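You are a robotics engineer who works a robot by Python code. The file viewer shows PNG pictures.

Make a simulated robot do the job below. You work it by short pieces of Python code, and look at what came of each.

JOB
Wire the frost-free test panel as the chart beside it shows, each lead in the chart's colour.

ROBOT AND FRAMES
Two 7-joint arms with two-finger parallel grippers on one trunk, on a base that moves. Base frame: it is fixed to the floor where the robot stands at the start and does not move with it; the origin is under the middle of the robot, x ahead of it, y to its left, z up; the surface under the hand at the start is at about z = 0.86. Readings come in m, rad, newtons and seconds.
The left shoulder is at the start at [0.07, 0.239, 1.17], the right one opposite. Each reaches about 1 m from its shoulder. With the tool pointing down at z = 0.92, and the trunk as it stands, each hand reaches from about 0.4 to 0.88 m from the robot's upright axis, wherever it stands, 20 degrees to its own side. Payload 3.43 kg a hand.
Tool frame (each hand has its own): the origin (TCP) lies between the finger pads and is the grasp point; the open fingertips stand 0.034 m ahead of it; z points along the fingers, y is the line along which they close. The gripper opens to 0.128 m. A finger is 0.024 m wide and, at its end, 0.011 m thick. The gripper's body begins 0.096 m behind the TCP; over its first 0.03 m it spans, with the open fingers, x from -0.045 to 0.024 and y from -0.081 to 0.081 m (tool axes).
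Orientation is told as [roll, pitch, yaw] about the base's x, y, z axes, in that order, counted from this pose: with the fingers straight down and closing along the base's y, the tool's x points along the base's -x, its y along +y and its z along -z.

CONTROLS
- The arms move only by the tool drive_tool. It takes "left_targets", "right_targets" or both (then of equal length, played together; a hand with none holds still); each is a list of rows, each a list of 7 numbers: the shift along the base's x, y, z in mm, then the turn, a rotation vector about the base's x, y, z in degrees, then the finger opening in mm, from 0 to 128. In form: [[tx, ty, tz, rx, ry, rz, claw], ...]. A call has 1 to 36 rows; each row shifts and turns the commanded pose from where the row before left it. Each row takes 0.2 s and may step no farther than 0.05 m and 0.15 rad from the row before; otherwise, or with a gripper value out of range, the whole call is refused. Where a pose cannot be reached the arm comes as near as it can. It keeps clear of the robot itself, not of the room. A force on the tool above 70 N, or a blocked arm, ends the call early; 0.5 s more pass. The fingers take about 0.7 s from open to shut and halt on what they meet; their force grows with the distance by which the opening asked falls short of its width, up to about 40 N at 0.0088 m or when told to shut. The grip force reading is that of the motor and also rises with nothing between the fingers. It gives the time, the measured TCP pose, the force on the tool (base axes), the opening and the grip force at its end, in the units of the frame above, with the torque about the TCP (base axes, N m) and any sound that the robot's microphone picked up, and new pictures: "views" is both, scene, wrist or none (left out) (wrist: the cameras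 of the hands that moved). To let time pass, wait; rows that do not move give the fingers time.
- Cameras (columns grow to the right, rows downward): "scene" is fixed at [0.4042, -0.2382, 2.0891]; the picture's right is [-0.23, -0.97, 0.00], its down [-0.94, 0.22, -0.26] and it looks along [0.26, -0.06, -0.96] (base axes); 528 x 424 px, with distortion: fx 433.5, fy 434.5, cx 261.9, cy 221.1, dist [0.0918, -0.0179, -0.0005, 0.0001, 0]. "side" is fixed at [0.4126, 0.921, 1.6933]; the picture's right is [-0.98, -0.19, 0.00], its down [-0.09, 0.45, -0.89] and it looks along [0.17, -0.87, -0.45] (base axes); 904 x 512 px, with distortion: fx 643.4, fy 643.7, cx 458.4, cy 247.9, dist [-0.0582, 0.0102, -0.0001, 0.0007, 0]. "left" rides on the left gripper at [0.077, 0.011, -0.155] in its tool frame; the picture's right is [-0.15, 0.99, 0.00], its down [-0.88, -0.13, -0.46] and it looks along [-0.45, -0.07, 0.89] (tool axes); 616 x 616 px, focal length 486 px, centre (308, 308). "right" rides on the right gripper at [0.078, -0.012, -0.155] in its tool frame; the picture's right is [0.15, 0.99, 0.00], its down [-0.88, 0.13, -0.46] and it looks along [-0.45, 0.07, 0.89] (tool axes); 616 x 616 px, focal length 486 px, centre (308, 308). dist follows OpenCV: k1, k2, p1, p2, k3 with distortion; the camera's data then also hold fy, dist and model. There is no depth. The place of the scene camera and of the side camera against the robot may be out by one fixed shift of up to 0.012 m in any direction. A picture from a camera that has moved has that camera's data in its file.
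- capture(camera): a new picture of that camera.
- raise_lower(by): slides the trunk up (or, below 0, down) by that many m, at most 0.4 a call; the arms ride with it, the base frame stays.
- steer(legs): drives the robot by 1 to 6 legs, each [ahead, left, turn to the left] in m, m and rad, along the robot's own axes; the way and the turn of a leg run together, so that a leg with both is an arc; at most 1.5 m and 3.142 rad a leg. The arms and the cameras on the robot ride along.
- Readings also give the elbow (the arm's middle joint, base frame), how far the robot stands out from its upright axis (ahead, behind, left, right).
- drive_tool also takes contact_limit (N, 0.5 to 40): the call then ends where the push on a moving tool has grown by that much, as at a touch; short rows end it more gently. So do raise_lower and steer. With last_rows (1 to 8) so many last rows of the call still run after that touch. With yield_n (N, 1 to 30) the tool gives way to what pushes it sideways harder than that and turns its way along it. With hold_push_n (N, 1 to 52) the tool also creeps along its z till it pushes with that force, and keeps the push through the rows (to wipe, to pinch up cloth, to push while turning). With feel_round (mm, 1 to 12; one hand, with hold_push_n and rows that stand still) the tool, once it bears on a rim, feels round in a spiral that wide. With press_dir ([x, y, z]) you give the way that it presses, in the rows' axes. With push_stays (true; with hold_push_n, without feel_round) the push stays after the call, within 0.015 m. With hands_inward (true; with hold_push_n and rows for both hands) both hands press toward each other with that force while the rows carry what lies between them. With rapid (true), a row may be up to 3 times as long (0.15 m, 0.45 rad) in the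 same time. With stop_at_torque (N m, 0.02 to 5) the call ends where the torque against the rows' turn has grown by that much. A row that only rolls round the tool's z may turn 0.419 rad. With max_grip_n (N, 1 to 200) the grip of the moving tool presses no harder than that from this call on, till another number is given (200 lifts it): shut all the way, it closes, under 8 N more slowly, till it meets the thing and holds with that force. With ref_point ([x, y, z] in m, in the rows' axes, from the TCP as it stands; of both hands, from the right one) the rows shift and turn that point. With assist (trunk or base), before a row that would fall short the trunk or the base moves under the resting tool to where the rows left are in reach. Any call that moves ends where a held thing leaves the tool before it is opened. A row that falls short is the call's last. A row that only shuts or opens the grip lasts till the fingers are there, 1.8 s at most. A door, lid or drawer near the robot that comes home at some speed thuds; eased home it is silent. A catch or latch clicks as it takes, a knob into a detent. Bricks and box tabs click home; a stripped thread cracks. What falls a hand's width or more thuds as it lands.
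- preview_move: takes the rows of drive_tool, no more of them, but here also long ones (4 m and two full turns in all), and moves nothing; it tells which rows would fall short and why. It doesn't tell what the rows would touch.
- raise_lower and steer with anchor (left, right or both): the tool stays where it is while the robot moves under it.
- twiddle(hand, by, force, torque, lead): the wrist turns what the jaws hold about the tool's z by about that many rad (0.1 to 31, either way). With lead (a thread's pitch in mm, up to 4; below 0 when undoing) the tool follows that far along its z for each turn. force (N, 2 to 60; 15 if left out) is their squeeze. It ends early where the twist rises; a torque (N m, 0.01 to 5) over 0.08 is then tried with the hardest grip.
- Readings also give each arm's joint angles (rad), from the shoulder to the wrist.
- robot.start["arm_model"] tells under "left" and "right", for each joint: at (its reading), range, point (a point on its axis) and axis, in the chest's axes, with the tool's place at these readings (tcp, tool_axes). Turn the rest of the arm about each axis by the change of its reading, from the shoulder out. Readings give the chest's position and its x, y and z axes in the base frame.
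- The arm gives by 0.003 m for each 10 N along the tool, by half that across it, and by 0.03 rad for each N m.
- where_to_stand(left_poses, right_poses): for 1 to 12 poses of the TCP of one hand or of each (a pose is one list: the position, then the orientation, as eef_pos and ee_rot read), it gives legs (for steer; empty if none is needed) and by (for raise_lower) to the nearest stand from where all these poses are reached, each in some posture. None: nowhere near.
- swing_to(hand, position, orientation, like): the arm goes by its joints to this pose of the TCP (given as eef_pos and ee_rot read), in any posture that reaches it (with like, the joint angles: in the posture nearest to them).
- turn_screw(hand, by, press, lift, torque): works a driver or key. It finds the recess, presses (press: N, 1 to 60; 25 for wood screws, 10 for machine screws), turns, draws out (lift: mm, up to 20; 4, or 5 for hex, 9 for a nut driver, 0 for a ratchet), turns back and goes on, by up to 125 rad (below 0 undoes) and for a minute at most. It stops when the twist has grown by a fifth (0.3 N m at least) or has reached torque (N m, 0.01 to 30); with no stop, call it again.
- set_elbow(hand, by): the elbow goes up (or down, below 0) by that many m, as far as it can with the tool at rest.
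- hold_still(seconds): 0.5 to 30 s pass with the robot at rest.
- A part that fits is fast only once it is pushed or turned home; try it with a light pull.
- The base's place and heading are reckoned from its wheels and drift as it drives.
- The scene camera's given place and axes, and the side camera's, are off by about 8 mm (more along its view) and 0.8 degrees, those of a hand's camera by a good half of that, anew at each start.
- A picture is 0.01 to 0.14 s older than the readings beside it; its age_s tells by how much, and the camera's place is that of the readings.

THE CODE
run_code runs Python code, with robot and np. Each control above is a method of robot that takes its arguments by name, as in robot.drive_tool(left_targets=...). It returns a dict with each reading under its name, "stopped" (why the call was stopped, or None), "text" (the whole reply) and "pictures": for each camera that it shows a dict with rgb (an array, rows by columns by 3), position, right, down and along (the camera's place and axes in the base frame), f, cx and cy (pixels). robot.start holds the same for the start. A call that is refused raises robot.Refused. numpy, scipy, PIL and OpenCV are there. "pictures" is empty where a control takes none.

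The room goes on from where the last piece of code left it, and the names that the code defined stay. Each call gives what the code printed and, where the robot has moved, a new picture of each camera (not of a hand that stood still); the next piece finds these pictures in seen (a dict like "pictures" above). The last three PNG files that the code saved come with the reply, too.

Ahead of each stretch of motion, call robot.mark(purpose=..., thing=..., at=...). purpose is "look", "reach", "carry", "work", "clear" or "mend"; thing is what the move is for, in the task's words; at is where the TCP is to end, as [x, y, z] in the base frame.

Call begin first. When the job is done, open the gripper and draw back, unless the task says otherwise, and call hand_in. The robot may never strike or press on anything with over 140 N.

Request:
begin()

```text
The code runs in /workdir/runs/start0.
time_s: 0.0
left_eef_pos: [0.5225, 0.0113, 1.3855]
left_ee_rot: [0.0, 0.0, 0.001]
left_force: [0.2, 0.5, 0.5]
left_torque: [-0.02, 0.03, 0.0]
left_width: 0.1281
left_grasp_force: 0.0
left_joint angles: [2.32, 0.164, -1.484, 1.166, -0.923, 2.009, -1.955]
left_elbow: [0.3797, 0.2757, 1.4637]
right_eef_pos: [0.5535, -0.4657, 1.4203]
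right_ee_rot: [-0.001, 0.002, 0.001]
right_force: [0.1, -0.4, 0.1]
right_torque: [-0.03, -0.02, -0.02]
right_width: 0.1278
right_grasp_force: 0.0
right_joint angles: [2.443, -0.066, 1.761, 0.892, 0.789, 2.007, 2.22]
right_elbow: [0.3517, -0.2412, 1.4934]
trunk travel left (down, up): [-0.65, 0.29]
robot x, y, heading: [-0.0002, -0.0044, 0.004]
stands out: [0.611, 0.299, 0.352, 0.546]
chest position: [0.005, -0.0001, 1.1687]
chest axes: [[1.0, 0.0, -0.004], [0.0, 1.0, 0.0007], [0.004, -0.0007, 1.0]]
at 0 s; pictures: scene, right, left, side
```

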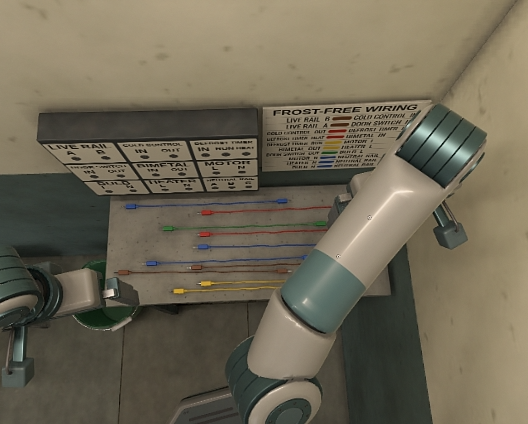

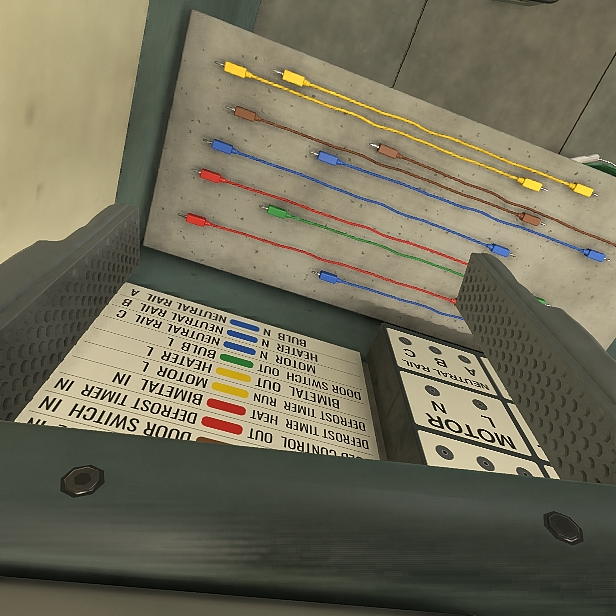

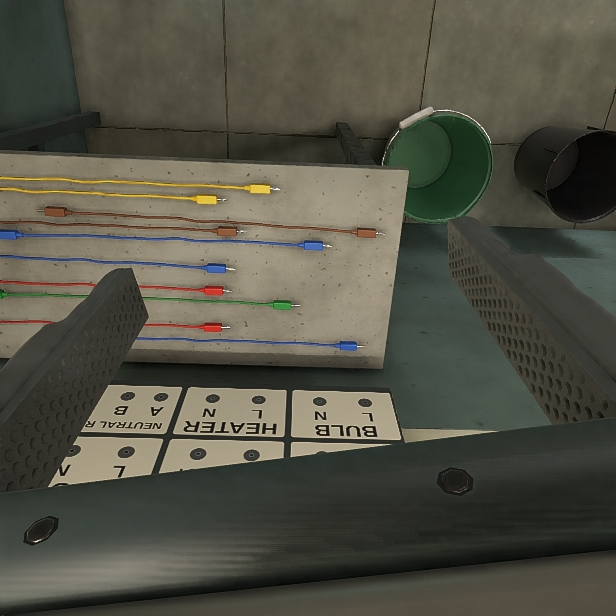

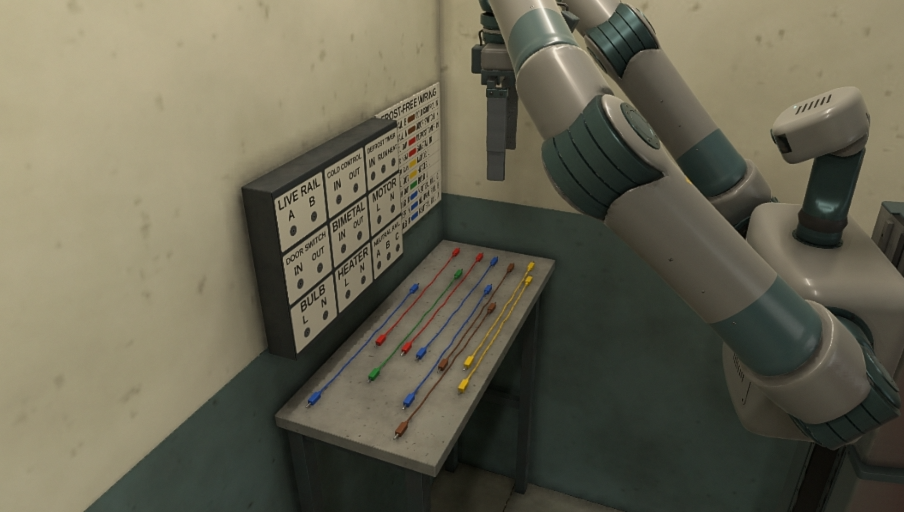

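```python
import numpy as np, cv2, os
from PIL import Image
print(robot.start.keys())
P0=robot.start['pictures']
for k,v in P0.items():
    print(k,{a:(b if a!='rgb' else b.shape) for a,b in v.items()})
def save(img,name,s=1,box=None,rot=0):
    im=Image.fromarray(img)
    if box: im=im.crop(box)
    if s!=1: im=im.resize((int(im.width*s),int(im.height*s)),Image.BICUBIC)
    if rot: im=im.rotate(rot,expand=True)
    im.save(name)
save(P0['scene']['rgb'],'a.png',6,(255,90,445,185))
save(P0['scene']['rgb'],'b.png',5,(30,100,270,205))
save(P0['right']['rgb'],'c.png',3,(0,270,616,490),180)
print(robot.start['arm_model'])
print(robot.start['text'])
```

```text
dict_keys(['stopped', 'text', 'time_s', 'left_eef_pos', 'left_ee_rot', 'left_force', 'left_torque', 'left_width', 'left_grasp_force', 'left_joint angles', 'left_elbow', 'right_eef_pos', 'right_ee_rot', 'right_force', 'right_torque', 'right_width', 'right_grasp_force', 'right_joint angles', 'right_elbow', 'trunk travel left (down, up)', 'robot x, y, heading', 'stands out', 'chest position', 'chest axes', 'pictures', 'arm_model'])
scene {'position': array([ 0.4042, -0.2382,  2.0891]), 'right': array([-0.2265, -0.974 ,  0.    ]), 'down': array([-0.9394,  0.2185, -0.2643]), 'along': array([ 0.2575, -0.0599, -0.9644]), 'f': 433.5, 'cx': 261.9, 'cy': 221.1, 'fy': 434.5, 'dist': array([ 0.0918, -0.0179, -0.0005,  0.0001,  0.    ]), 'model': 'radial', 'age_s': 0.094, 'rgb': (424, 528, 3)}
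right {'position': array([ 0.4779, -0.477 ,  1.5746]), 'right': array([-1.459e-01,  9.893e-01,  3.000e-04]), 'down': array([0.8813, 0.1298, 0.4543]), 'along': array([ 0.4494,  0.0665, -0.8909]), 'f': 485.6, 'cx': 308.0, 'cy': 308.0, 'age_s': 0.05, 'rgb': (616, 616, 3)}
left {'position': array([0.4437, 0.021 , 1.5424]), 'right': array([ 1.449e-01,  9.894e-01, -2.000e-04]), 'down': array([ 0.881 , -0.129 ,  0.4552]), 'along': array([ 0.4504, -0.0662, -0.8903]), 'f': 485.6, 'cx': 308.0, 'cy': 308.0, 'age_s': 0.049, 'rgb': (616, 616, 3)}
side {'position': array([0.4126, 0.921 , 1.6933]), 'right': array([-0.9819, -0.1892,  0.    ]), 'down': array([-0.086 ,  0.4465, -0.8907]), 'along': array([ 0.1685, -0.8746, -0.4547]), 'f': 643.4, 'cx': 458.4, 'cy': 247.9, 'fy': 643.7, 'dist': array([-0.0582,  0.0102, -0.0001,  0.0007,  0.    ]), 'model': 'radial', 'age_s': 0.092, 'rgb': (512, 904, 3)}
{'left': {'at': [2.31989, 0.16354, -1.48283, 1.16571, -0.92258, 2.00835, -1.95459], 'range': [[-1.15192, 2.96706], [-0.40143, 2.56563], [-2.56563, 2.56563], [0.03491, 2.51327], [-2.86234, 2.86234], [-2.00713, 2.00713], [-3.00197, 3.00197]], 'point': [[0.0653, 0.1641, 0.0005], [0.0653, 0.2403, 0.0005], [0.1578, 0.2613, 0.0872], [0.3756, 0.2782, 0.2952], [0.4328, 0.2054, 0.3592], [0.51, 0.0134, 0.4571], [0.5104, 0.0133, 0.4021]], 'axis': [[0.0, -1.0, 0.0007], [-0.6839, 0.0005, 0.7295], [-0.7198, -0.1633, -0.6747], [0.6917, -0.0872, -0.7169], [-0.3373, 0.8388, -0.4274], [0.9267, 0.3758, 0.0062], [-0.0073, 0.0014, 1.0]], 'slides': [False, False, False, False, False, False, False], 'tcp': [0.5117, 0.013, 0.2211], 'tool_axes': [[-1.0, -0.0014, -0.0073], [-0.0014, 1.0, -0.0014], [0.0073, -0.0014, -1.0]]}, 'right': {'at': [2.44398, -0.06597, 1.76034, 0.89221, 0.78819, 2.00713, 2.22076], 'range': [[-1.15192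, 2.96706], [-0.40143, 2.56563], [-2.56563, 2.56563], [0.03491, 2.51327], [-2.86234, 2.86234], [-2.00713, 2.00713], [-3.00197, 3.00197]], 'point': [[0.0653, -0.1625, 0.0007], [0.0653, -0.2386, 0.0008], [0.1473, -0.2301, 0.0994], [0.3447, -0.2421, 0.3272], [0.4159, -0.298, 0.3941], [0.5407, -0.4631, 0.4919], [0.5411, -0.4631, 0.4369]], 'axis': [[0.0, -1.0, 0.0007], [0.7689, -0.0005, -0.6393], [0.6379, 0.0665, 0.7672], [0.7472, 0.1876, -0.6376], [0.5455, -0.7211, 0.4271], [0.7961, 0.6052, 0.0051], [0.0071, -0.0009, -1.0]], 'slides': [False, False, False, False, False, False, False], 'tcp': [0.5424, -0.4633, 0.2559], 'tool_axes': [[-1.0, 0.0, -0.0071], [0.0, 1.0, -0.0009], [0.0071, -0.0009, -1.0]]}}
time_s: 0.0
left_eef_pos: [0.5225, 0.0113, 1.3855]
left_ee_rot: [0.0, 0.0, 0.001]
left_force: [0.2, 0.5, 0.5]
left_torque: [-0.02, 0.03, 0.0]
left_width: 0.1281
left_grasp_force: 0.0
left_joint angles: [2.32, 0.164, -1.484, 1.166, -0.923, 2.009, -1.955]
left_elbow: [0.3797, 0.2757, 1.4637]
right_eef_pos: [0.5535, -0.4657, 1.4203]
right_ee_rot: [-0.001, 0.002, 0.001]
right_force: [0.1, -0.4, 0.1]
right_torque: [-0.03, -0.02, -0.02]
right_width: 0.1278
right_grasp_force: 0.0
right_joint angles: [2.443, -0.066, 1.761, 0.892, 0.789, 2.007, 2.22]
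right_elbow: [0.3517, -0.2412, 1.4934]
trunk travel left (down, up): [-0.65, 0.29]
robot x, y, heading: [-0.0002, -0.0044, 0.004]
stands out: [0.611, 0.299, 0.352, 0.546]
chest position: [0.005, -0.0001, 1.1687]
chest axes: [[1.0, 0.0, -0.004], [0.0, 1.0, 0.0007], [0.004, -0.0007, 1.0]]
at 0 s; pictures: a.png, b.png, c.png
```

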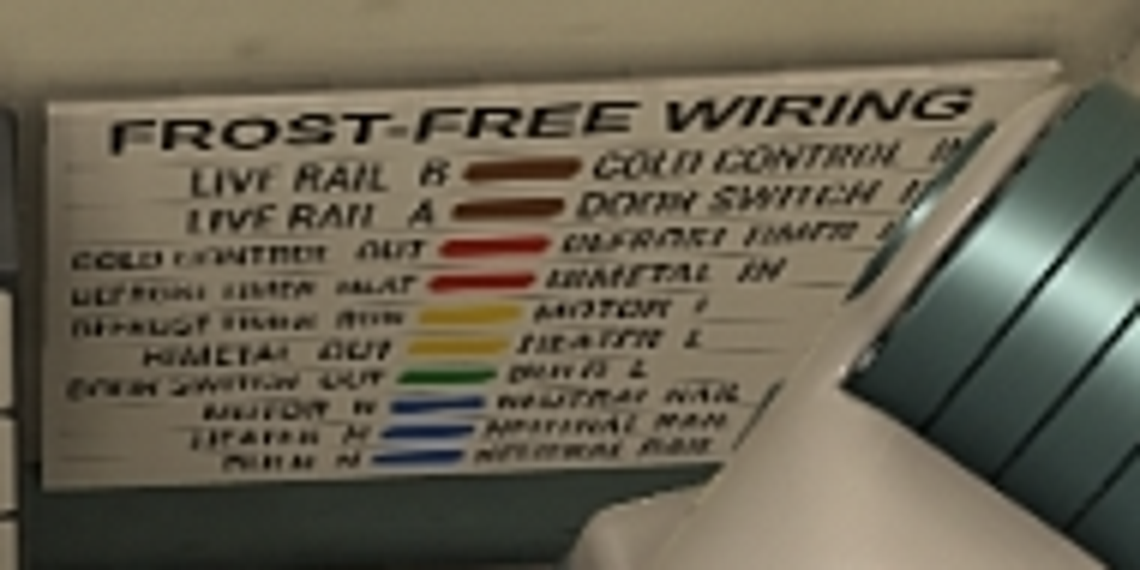

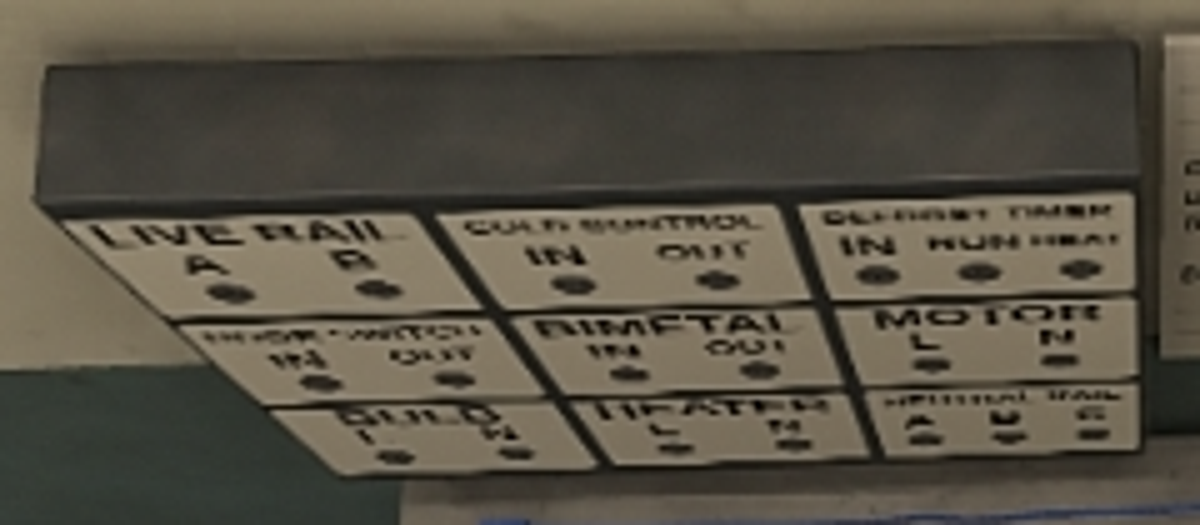

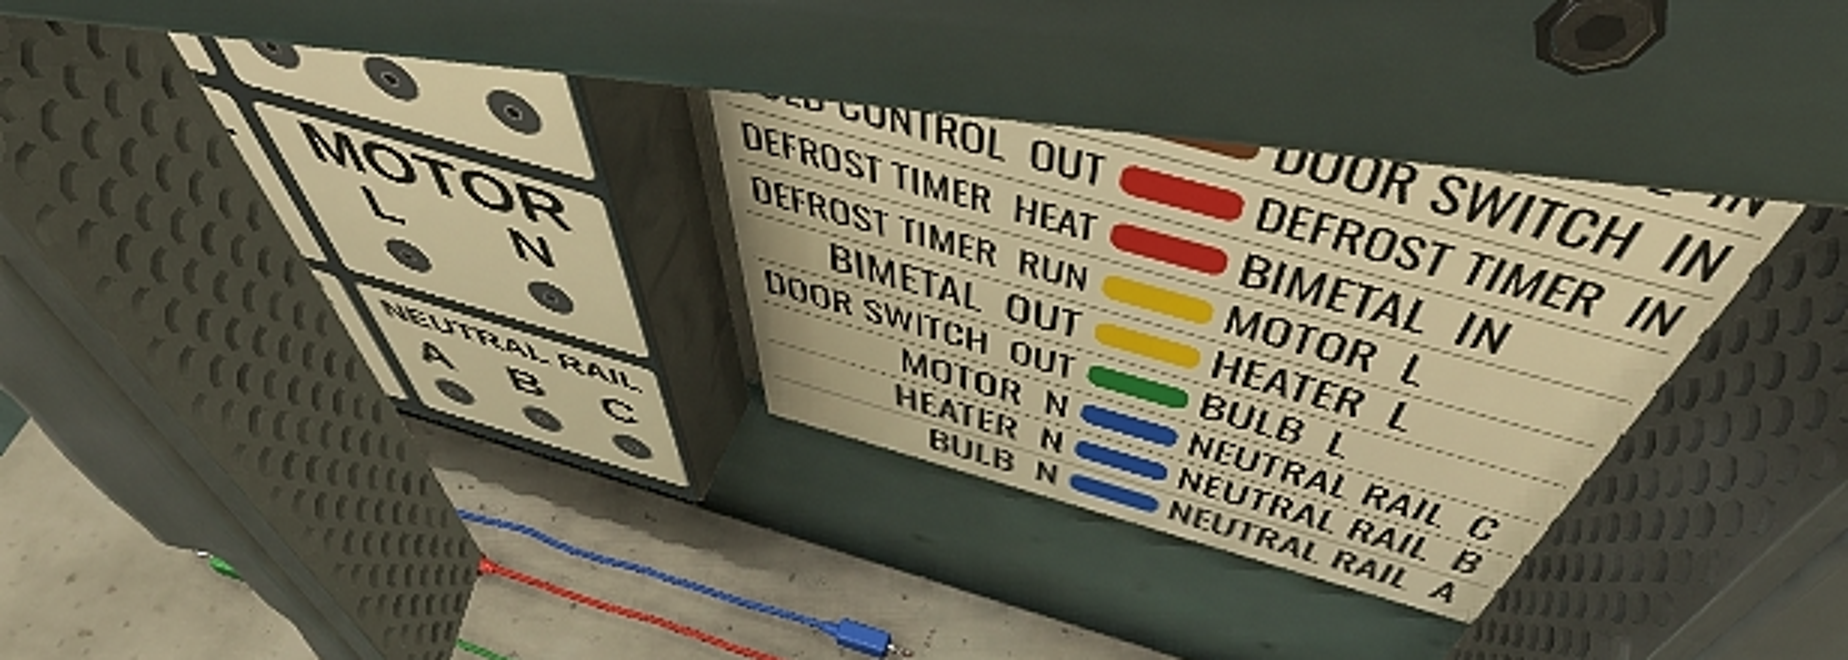

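```python
save(P0['side']['rgb'],'a.png',4,(230,70,570,490))
save(P0['left']['rgb'],'b.png',4,(0,140,420,490))
save(P0['right']['rgb'],'c.png',3,(130,0,616,340))
```

```text
at 0 s; pictures: a.png, b.png, c.png
```

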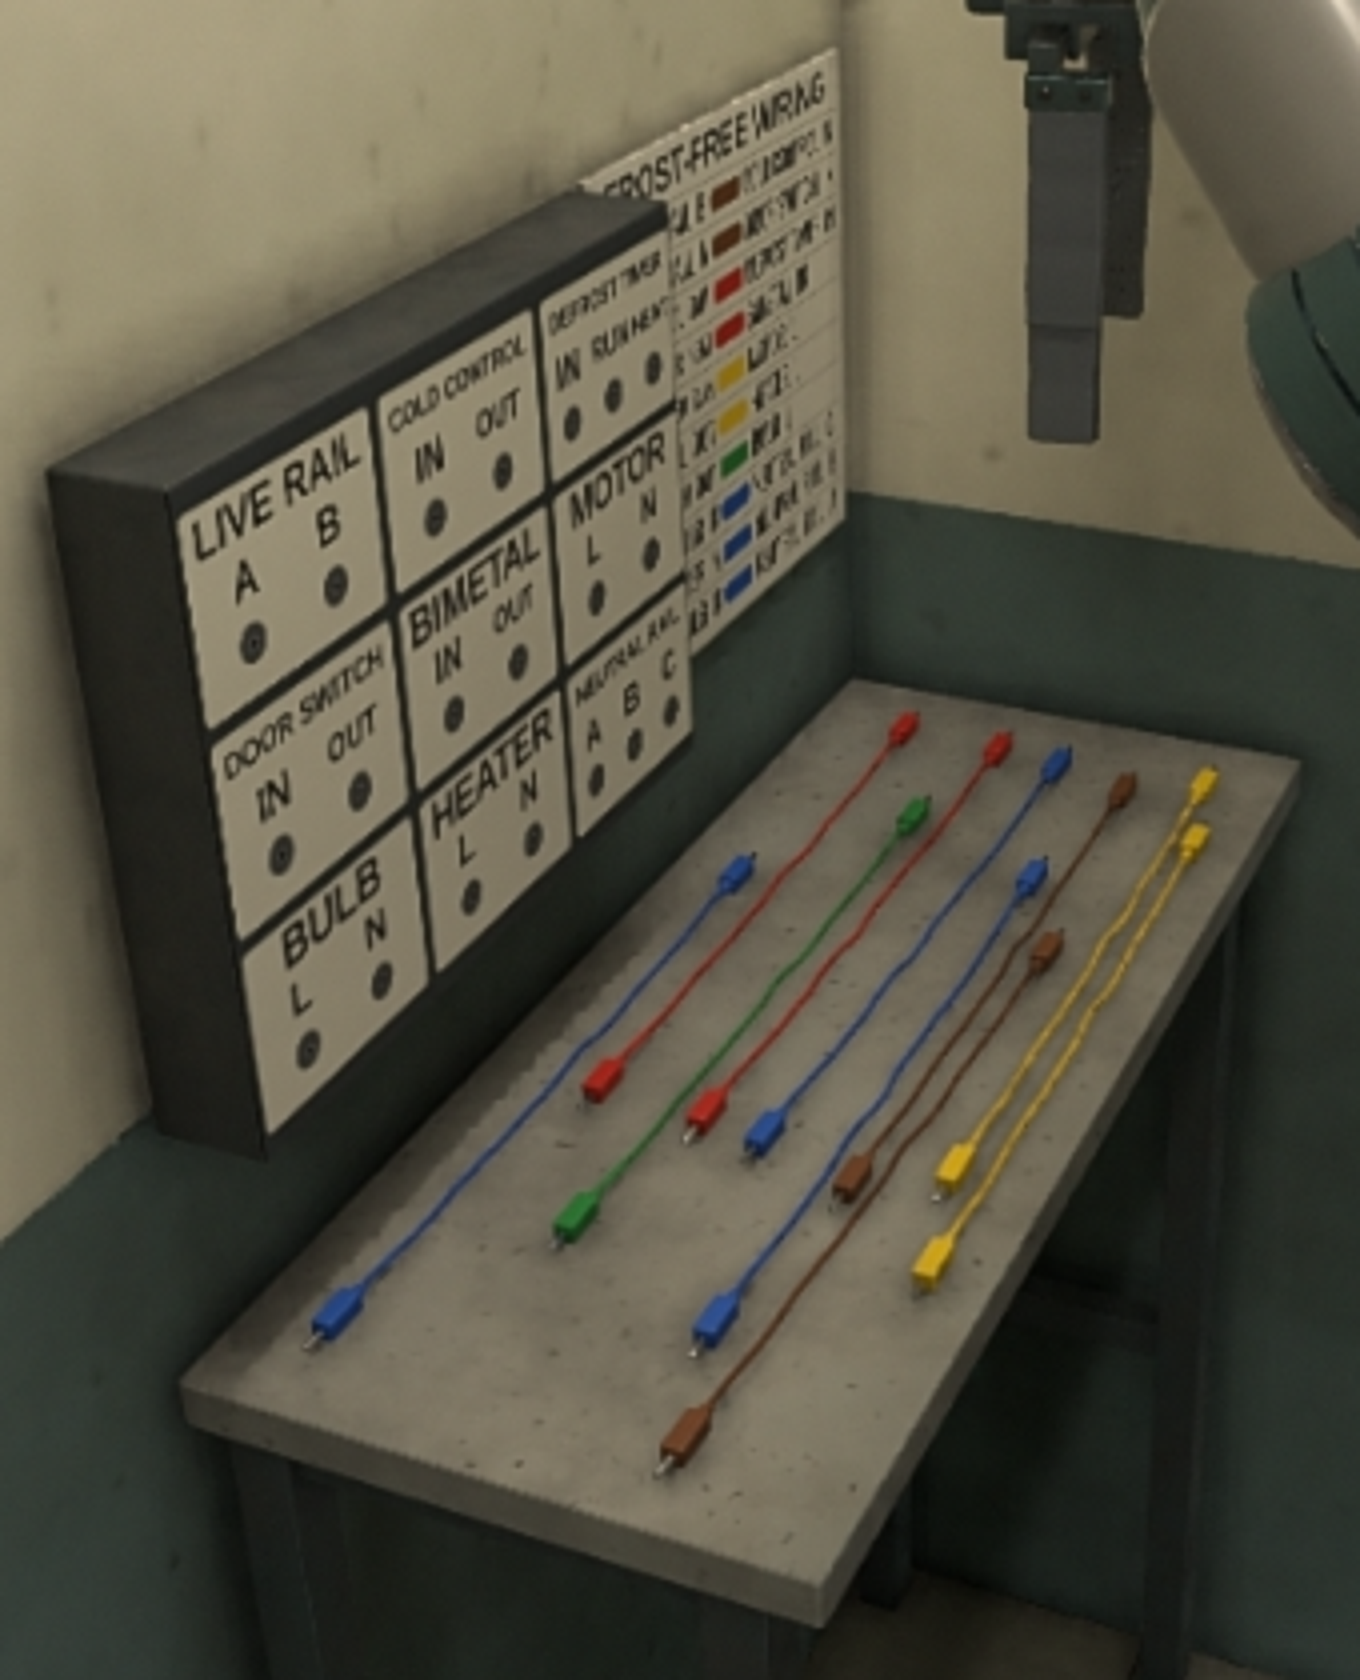

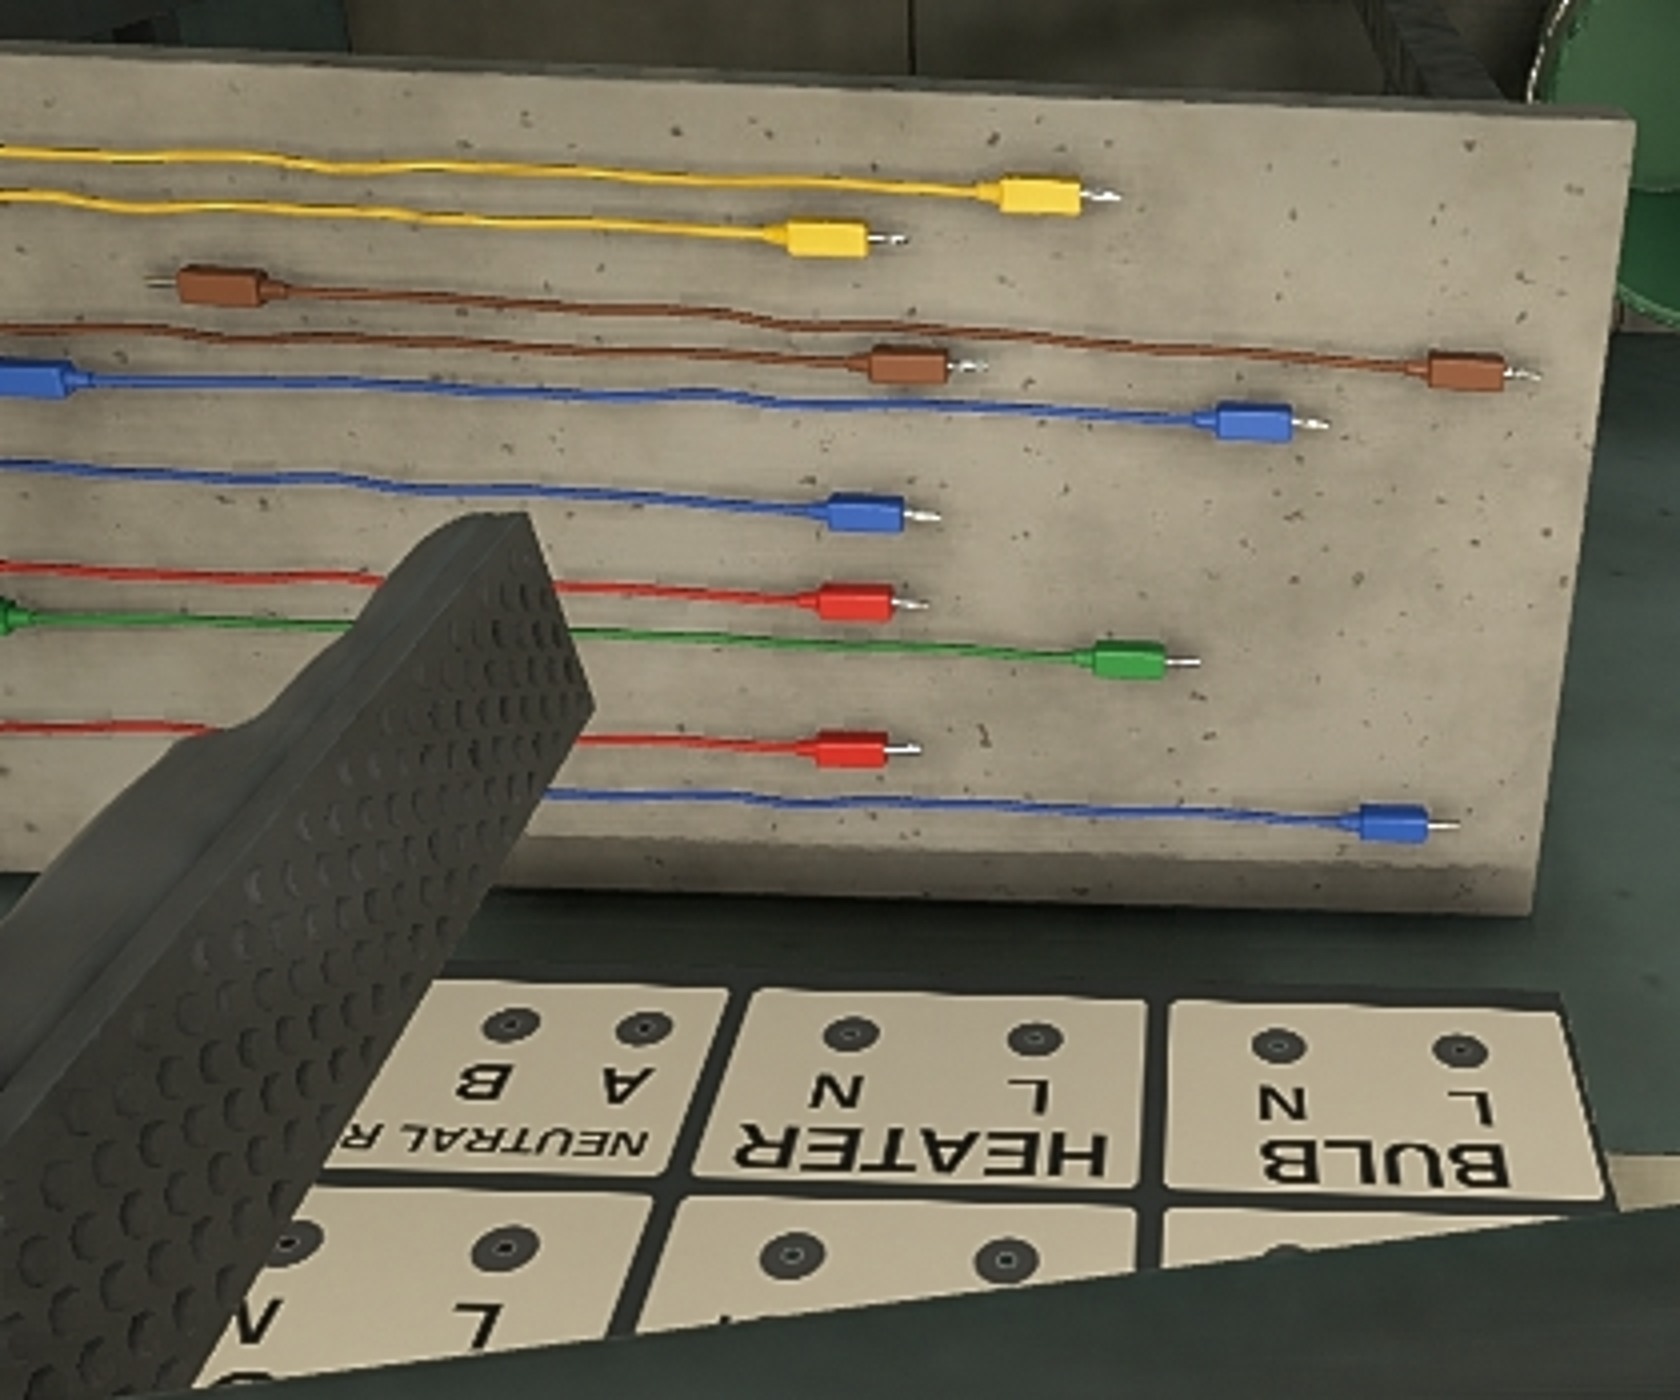

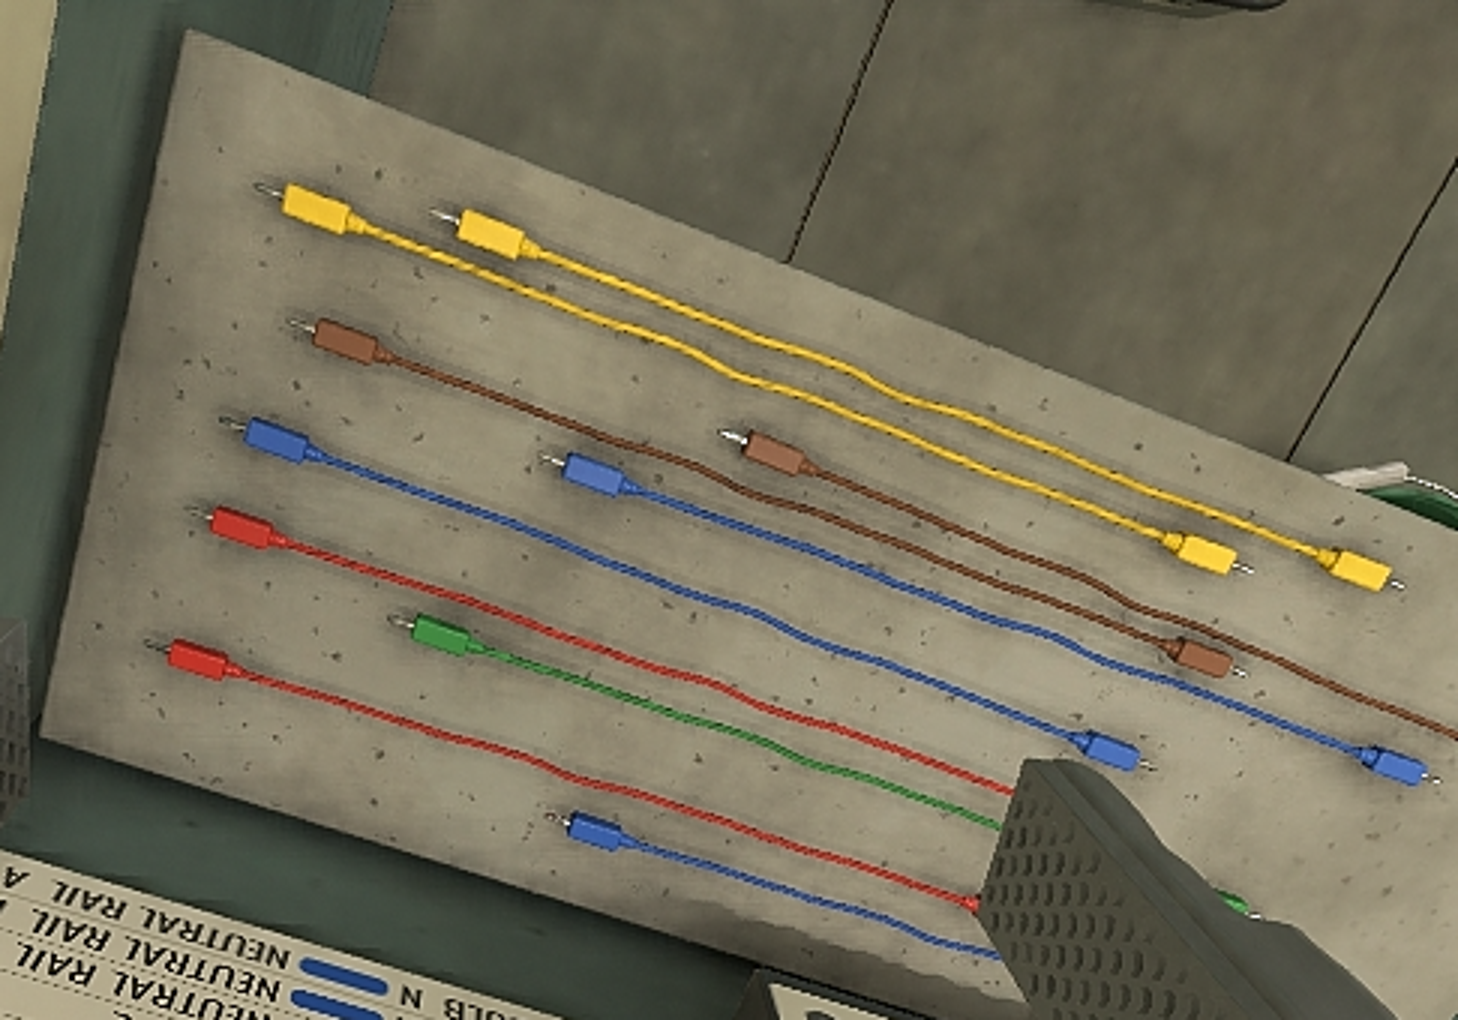

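```python
from scipy.spatial.transform import Rotation as Rot
from scipy.optimize import least_squares
from scipy import ndimage as ndi
np.set_printoptions(precision=4,suppress=True,linewidth=160)
def camR(c):
    M=np.array([c['right'],c['down'],c['along']],float)
    U,_,Vt=np.linalg.svd(M); return U@Vt
def proj(c,P,R=None,t=None):
    R=camR(c) if R is None else R; t=np.array(c['position']) if t is None else t
    q=(np.atleast_2d(P)-t)@R.T
    x=q[:,0]/q[:,2]; y=q[:,1]/q[:,2]
    if 'dist' in c and c['dist'] is not None:
        k1,k2,p1,p2,k3=c['dist']; r2=x*x+y*y; d=1+k1*r2+k2*r2*r2+k3*r2**3
        x,y=x*d+2*p1*x*y+p2*(r2+2*x*x), y*d+p1*(r2+2*y*y)+2*p2*x*y
    o=np.stack([c['f']*x+c['cx'],c.get('fy',c['f'])*y+c['cy']],1)
    return o if np.ndim(P)>1 else o[0]
def ray(c,uv,R=None):
    R=camR(c) if R is None else R
    K=np.array([[c['f'],0,c['cx']],[0,c.get('fy',c['f']),c['cy']],[0,0,1]])
    d=np.array(c.get('dist',np.zeros(5)),float)
    p=cv2.undistortPoints(np.array([[uv]],float),K,d)[0,0]
    v=R.T@np.array([p[0],p[1],1]); return v/np.linalg.norm(v)
def tri(obs):
    A=np.zeros((3,3));b=np.zeros(3)
    for c,uv in obs:
        d=ray(c,uv);M=np.eye(3)-np.outer(d,d);A+=M;b+=M@np.array(c['position'])
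    return np.linalg.solve(A,b)
def onz(c,uv,z):
    d=ray(c,uv);p=np.array(c['position']);return p+d*(z-p[2])/d[2]
# dark blob centroid; returned in continuous coords where pixel centre = index+0.5
def dark(img,uv,r):
    g=img.astype(float).mean(2)
    u,v=uv
    for it in range(3):
        x0,x1,y0,y1=int(u-r[0]),int(u+r[0])+1,int(v-r[1]),int(v+r[1])+1
        w=g[y0:y1,x0:x1]; bg=np.percentile(w,80); fg=np.percentile(w,8)
        m=np.clip((bg-w)/(bg-fg),0,1)
        lab,n=ndi.label(m>0.5)
        ys,xs=np.mgrid[y0:y1,x0:x1]
        best=min(range(1,n+1),key=lambda i:np.hypot(xs[lab==i]+.5-u,ys[lab==i]+.5-v).mean())
        core=ndi.binary_fill_holes(lab==best); mk=ndi.binary_dilation(core)
        ww=np.clip((m-0.15)/0.6,0,1)*mk; ww[ndi.binary_erosion(core)]=1
        u=(ww*xs).sum()/ww.sum()+.5; v=(ww*ys).sum()/ww.sum()+.5
    return np.array([u,v])
names=['LR_A','LR_B','CC_IN','CC_OUT','DT_IN','DT_RUN','DT_HEAT','DS_IN','DS_OUT','BM_IN','BM_OUT','M_L','M_N','B_L','B_N','H_L','H_N','NR_A','NR_B','NR_C']
sc=[(232,293),(379,289),(573,285),(717,280),(877,275),(979,272),(1081,269),(321,383),(455,379),(629,373),(760,370),(931,364),(1059,360),(395,457),(516,453),(676,448),(794,444),(926,439),(1009,437),(1093,434)]
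sd=[(253,641),(336,585),(435,518),(503,471),(572,423),(613,395),(653,368),(281,855),(359,790),(454,714),(517,661),(596,598),(651,553),(308,1049),(381,980),(471,897),(533,839),(596,780),(634,745),(671,711)]
OB={}
for n,a,b in zip(names,sc,sd):
    OB[n]={'scene':dark(P0['scene']['rgb'],(30+a[0]/5,100+a[1]/5),(7,3)),'side':dark(P0['side']['rgb'],(230+b[0]/4,70+b[1]/4),(5,7))}
lf={'NR_B':(511,1025),'NR_A':(644,1028),'H_N':(851,1034),'H_L':(1035,1039),'B_N':(1279,1046),'B_L':(1460,1051),'M_L':(505,1248),'BM_OUT':(792,1255),'BM_IN':(1007,1260)}
for n,a in lf.items(): OB[n]['left']=dark(P0['left']['rgb'],(a[0]/4,140+a[1]/4),(10,7))
rt={'DT_RUN':(390,78),'DT_HEAT':(514,112),'M_L':(408,256),'M_N':(550,298),'NR_A':(455,392),'NR_B':(541,419),'NR_C':(631,446)}
for n,a in rt.items(): OB[n]['right']=dark(P0['right']['rgb'],(616-a[0]/3,490-a[1]/3),(11,9))
for n in names:
    X=tri([(P0[k],v) for k,v in OB[n].items()])
    print(n,X,{k:np.round(proj(P0[k],X)-v,1).tolist() for k,v in OB[n].items()})
```

```text
LR_A [0.8487 0.0534 1.2459] {'scene': [-0.7, -1.4], 'side': [1.7, 0.8]}
LR_B [ 0.8373 -0.0053  1.2461] {'scene': [-0.6, -1.3], 'side': [1.5, 0.7]}
CC_IN [ 0.8219 -0.0836  1.2463] {'scene': [-0.6, -1.3], 'side': [1.4, 0.7]}
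CC_OUT [ 0.8104 -0.1421  1.2467] {'scene': [-0.5, -1.2], 'side': [1.3, 0.6]}
DT_IN [ 0.7975 -0.2076  1.247 ] {'scene': [-0.4, -1.1], 'side': [1.1, 0.5]}
DT_RUN [ 0.7912 -0.2564  1.2389] {'scene': [3.0, -1.0], 'side': [1.4, 3.0], 'right': [6.6, 6.8]}
DT_HEAT [ 0.7826 -0.2987  1.2395] {'scene': [3.1, -1.0], 'side': [1.3, 2.9], 'right': [6.5, 6.7]}
DS_IN [0.848  0.0537 1.1471] {'scene': [-0.6, -1.3], 'side': [1.7, 0.8]}
DS_OUT [ 0.8365 -0.005   1.1474] {'scene': [-0.5, -1.2], 'side': [1.5, 0.7]}
BM_IN [ 0.8202 -0.0889  1.1448] {'scene': [2.4, -0.9], 'side': [3.1, 0.6], 'left': [6.9, 3.4]}
BM_OUT [ 0.8084 -0.1466  1.1457] {'scene': [1.9, -0.8], 'side': [2.8, 0.4], 'left': [6.2, 3.1]}
M_L [ 0.7953 -0.2287  1.1401] {'scene': [3.7, -1.0], 'side': [2.2, 2.2], 'left': [3.1, 0.4], 'right': [5.3, 5.1]}
M_N [ 0.7843 -0.2861  1.1401] {'scene': [3.1, -1.0], 'side': [1.5, 2.6], 'right': [5.8, 5.2]}
B_L [0.8476 0.0462 1.0435] {'scene': [3.2, -1.4], 'side': [3.5, 0.7], 'left': [7.9, 2.6]}
B_N [ 0.8356 -0.012   1.0446] {'scene': [2.8, -1.3], 'side': [3.3, 0.4], 'left': [7.2, 2.4]}
H_L [ 0.8196 -0.0892  1.0461] {'scene': [2.2, -1.3], 'side': [3.1, 0.1], 'left': [6.5, 1.8]}
H_N [ 0.8076 -0.1467  1.0478] {'scene': [1.9, -1.0], 'side': [2.7, -0.1], 'left': [6.0, 1.7]}
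NR_A [ 0.7973 -0.2167  1.041 ] {'scene': [3.7, -1.1], 'side': [2.3, 1.7], 'left': [3.3, -0.2], 'right': [4.6, 4.3]}
NR_B [ 0.7887 -0.2583  1.0418] {'scene': [3.6, -1.2], 'side': [2.0, 1.6], 'left': [2.8, -0.5], 'right': [4.8, 4.2]}
NR_C [ 0.781  -0.2991  1.0409] {'scene': [3.1, -1.1], 'side': [1.6, 2.2], 'right': [5.3, 4.1]}
at 0 s; pictures: none, as the robot has not moved
```

```python
# plug body centres (manual picks on enlarged crops)
L4=lambda a:np.array([a[0]/4,140+a[1]/4]); R3=lambda a:np.array([130+a[0]/3,a[1]/3]); S4=lambda a:np.array([230+a[0]/4,70+a[1]/4])
PL={
'blue1_L':dict(left=L4((1393,823)),side=S4((336,1314))),
'blue1_R':dict(right=R3((594,831)),side=S4((737,874))),
'red1_L':dict(left=L4((852,749)),side=S4((602,1081))),
'red1_R':dict(right=R3((197,659)),side=S4((903,729))),
'green_L':dict(left=L4((1129,660)),side=S4((576,1216))),
'green_R':dict(right=R3((440,635)),side=S4((912,817))),
'red2_L':dict(left=L4((855,602)),side=S4((706,1111))),
'red2_R':dict(right=R3((240,528)),side=S4((997,750))),
'blue2_L':dict(left=L4((865,513)),side=S4((765,1131)),right=R3((1112,751))),
'blue2_R':dict(right=R3((276,441)),side=S4((1056,765))),
'blue3_L':dict(left=L4((1253,423)),side=S4((716,1318)),right=R3((1400,768))),
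'blue3_R':dict(right=R3((594,475)),side=S4((1031,878))),
'brown1_L':dict(left=L4((908,365)),side=S4((852,1177)),right=R3((1204,657))),
'brown1_R':dict(right=R3((346,342)),side=S4((1122,790))),
'brown2_L':dict(left=L4((1466,371)),side=S4((685,1431))),
'brown2_R':dict(left=L4((220,286)),right=R3((774,453)),side=S4((1046,951))),
'yel1_L':dict(left=L4((827,239)),side=S4((955,1167)),right=R3((1206,554))),
'yel1_R':dict(right=R3((316,209)),side=S4((1203,784))),
'yel2_L':dict(left=L4((1040,195)),side=S4((932,1261)),right=R3((1360,570))),
'yel2_R':dict(right=R3((491,234)),side=S4((1195,841))),
'T_backL':dict(left=L4((1532,914)),side=S4((181,1383))),
'T_frontL':dict(left=L4((1635,122)),side=S4((822,1584))),
'T_frontR':dict(right=R3((188,30)),side=S4((1300,761))),
'T_backR':dict(right=R3((40,737)),side=S4((852,680))),
}
S6=None
for n,o in PL.items():
    X=tri([(P0[k],v) for k,v in o.items()])
    print(n,X,{k:np.round(proj(P0[k],X)-v,1).tolist() for k,v in o.items()})
save(P0['side']['rgb'],'a.png',4,(440,0,680,240))
save(P0['scene']['rgb'],'b.png',5,(95,175,400,315))
save(P0['scene']['rgb'],'c.png',3,(0,90,528,424))
```

```text
blue1_L [0.8652 0.0254 0.8719] {'left': [0.2, 2.7], 'side': [1.9, 1.3]}
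blue1_R [ 0.7746 -0.4021  0.8806] {'right': [-0.3, 2.7], 'side': [1.6, 0.7]}
red1_L [ 0.796  -0.1819  0.8757] {'left': [0.1, 1.7], 'side': [1.0, 0.6]}
red1_R [ 0.7113 -0.6093  0.8825] {'right': [-0.2, 2.5], 'side': [1.3, 0.5]}
green_L [ 0.7741 -0.0674  0.8748] {'left': [0.2, 2.1], 'side': [1.4, 0.8]}
green_R [ 0.6825 -0.4932  0.881 ] {'right': [-0.3, 2.6], 'side': [1.4, 0.5]}
red2_L [ 0.7331 -0.1656  0.8764] {'left': [0.2, 1.5], 'side': [1.0, 0.5]}
red2_R [ 0.6441 -0.5919  0.8827] {'right': [-0.1, 2.1], 'side': [1.0, 0.3]}
blue2_L [ 0.6941 -0.1508  0.8798] {'left': [0.9, -0.3], 'side': [2.3, 0.4], 'right': [-1.2, 3.2]}
blue2_R [ 0.6022 -0.5777  0.8832] {'right': [-0.1, 2.1], 'side': [1.0, 0.2]}
blue3_L [ 0.6814 -0.0036  0.8787] {'left': [1.9, 0.1], 'side': [2.8, 0.1], 'right': [-2.1, 2.8]}
blue3_R [ 0.5965 -0.4317  0.8818] {'right': [-0.3, 2.4], 'side': [1.3, 0.3]}
brown1_L [ 0.6409 -0.1223  0.8794] {'left': [1.3, -0.5], 'side': [2.4, 0.1], 'right': [-1.6, 3.5]}
brown1_R [ 0.5551 -0.5497  0.8845] {'right': [-0.1, 2.0], 'side': [0.9, 0.2]}
brown2_L [0.6781 0.0718 0.8746] {'left': [0.3, 2.7], 'side': [2.0, 0.8]}
brown2_R [ 0.5761 -0.3521  0.882 ] {'left': [0.4, -1.6], 'right': [-0.9, 3.3], 'side': [1.1, -0.1]}
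yel1_L [ 0.5917 -0.1398  0.8806] {'left': [1.1, -1.1], 'side': [1.7, -0.2], 'right': [-1.6, 3.2]}
yel1_R [ 0.504  -0.5668  0.8852] {'right': [-0.1, 1.9], 'side': [0.8, 0.1]}
yel2_L [ 0.5886 -0.0644  0.8797] {'left': [1.5, -0.5], 'side': [2.3, -0.2], 'right': [-2.0, 3.2]}
yel2_R [ 0.5025 -0.492   0.8847] {'right': [-0.1, 1.7], 'side': [0.8, 0.1]}
T_backL [0.9226 0.0784 0.8644] {'left': [0.2, 2.5], 'side': [1.8, 1.3]}
T_frontL [0.6007 0.1382 0.8628] {'left': [0.2, 2.1], 'side': [1.6, 0.5]}
T_frontR [ 0.445  -0.6247  0.8781] {'right': [0.0, 0.9], 'side': [0.3, 0.0]}
T_backR [ 0.7645 -0.6871  0.8772] {'right': [-0.2, 1.9], 'side': [0.9, 0.4]}
at 0 s; pictures: a.png, b.png, c.png
```

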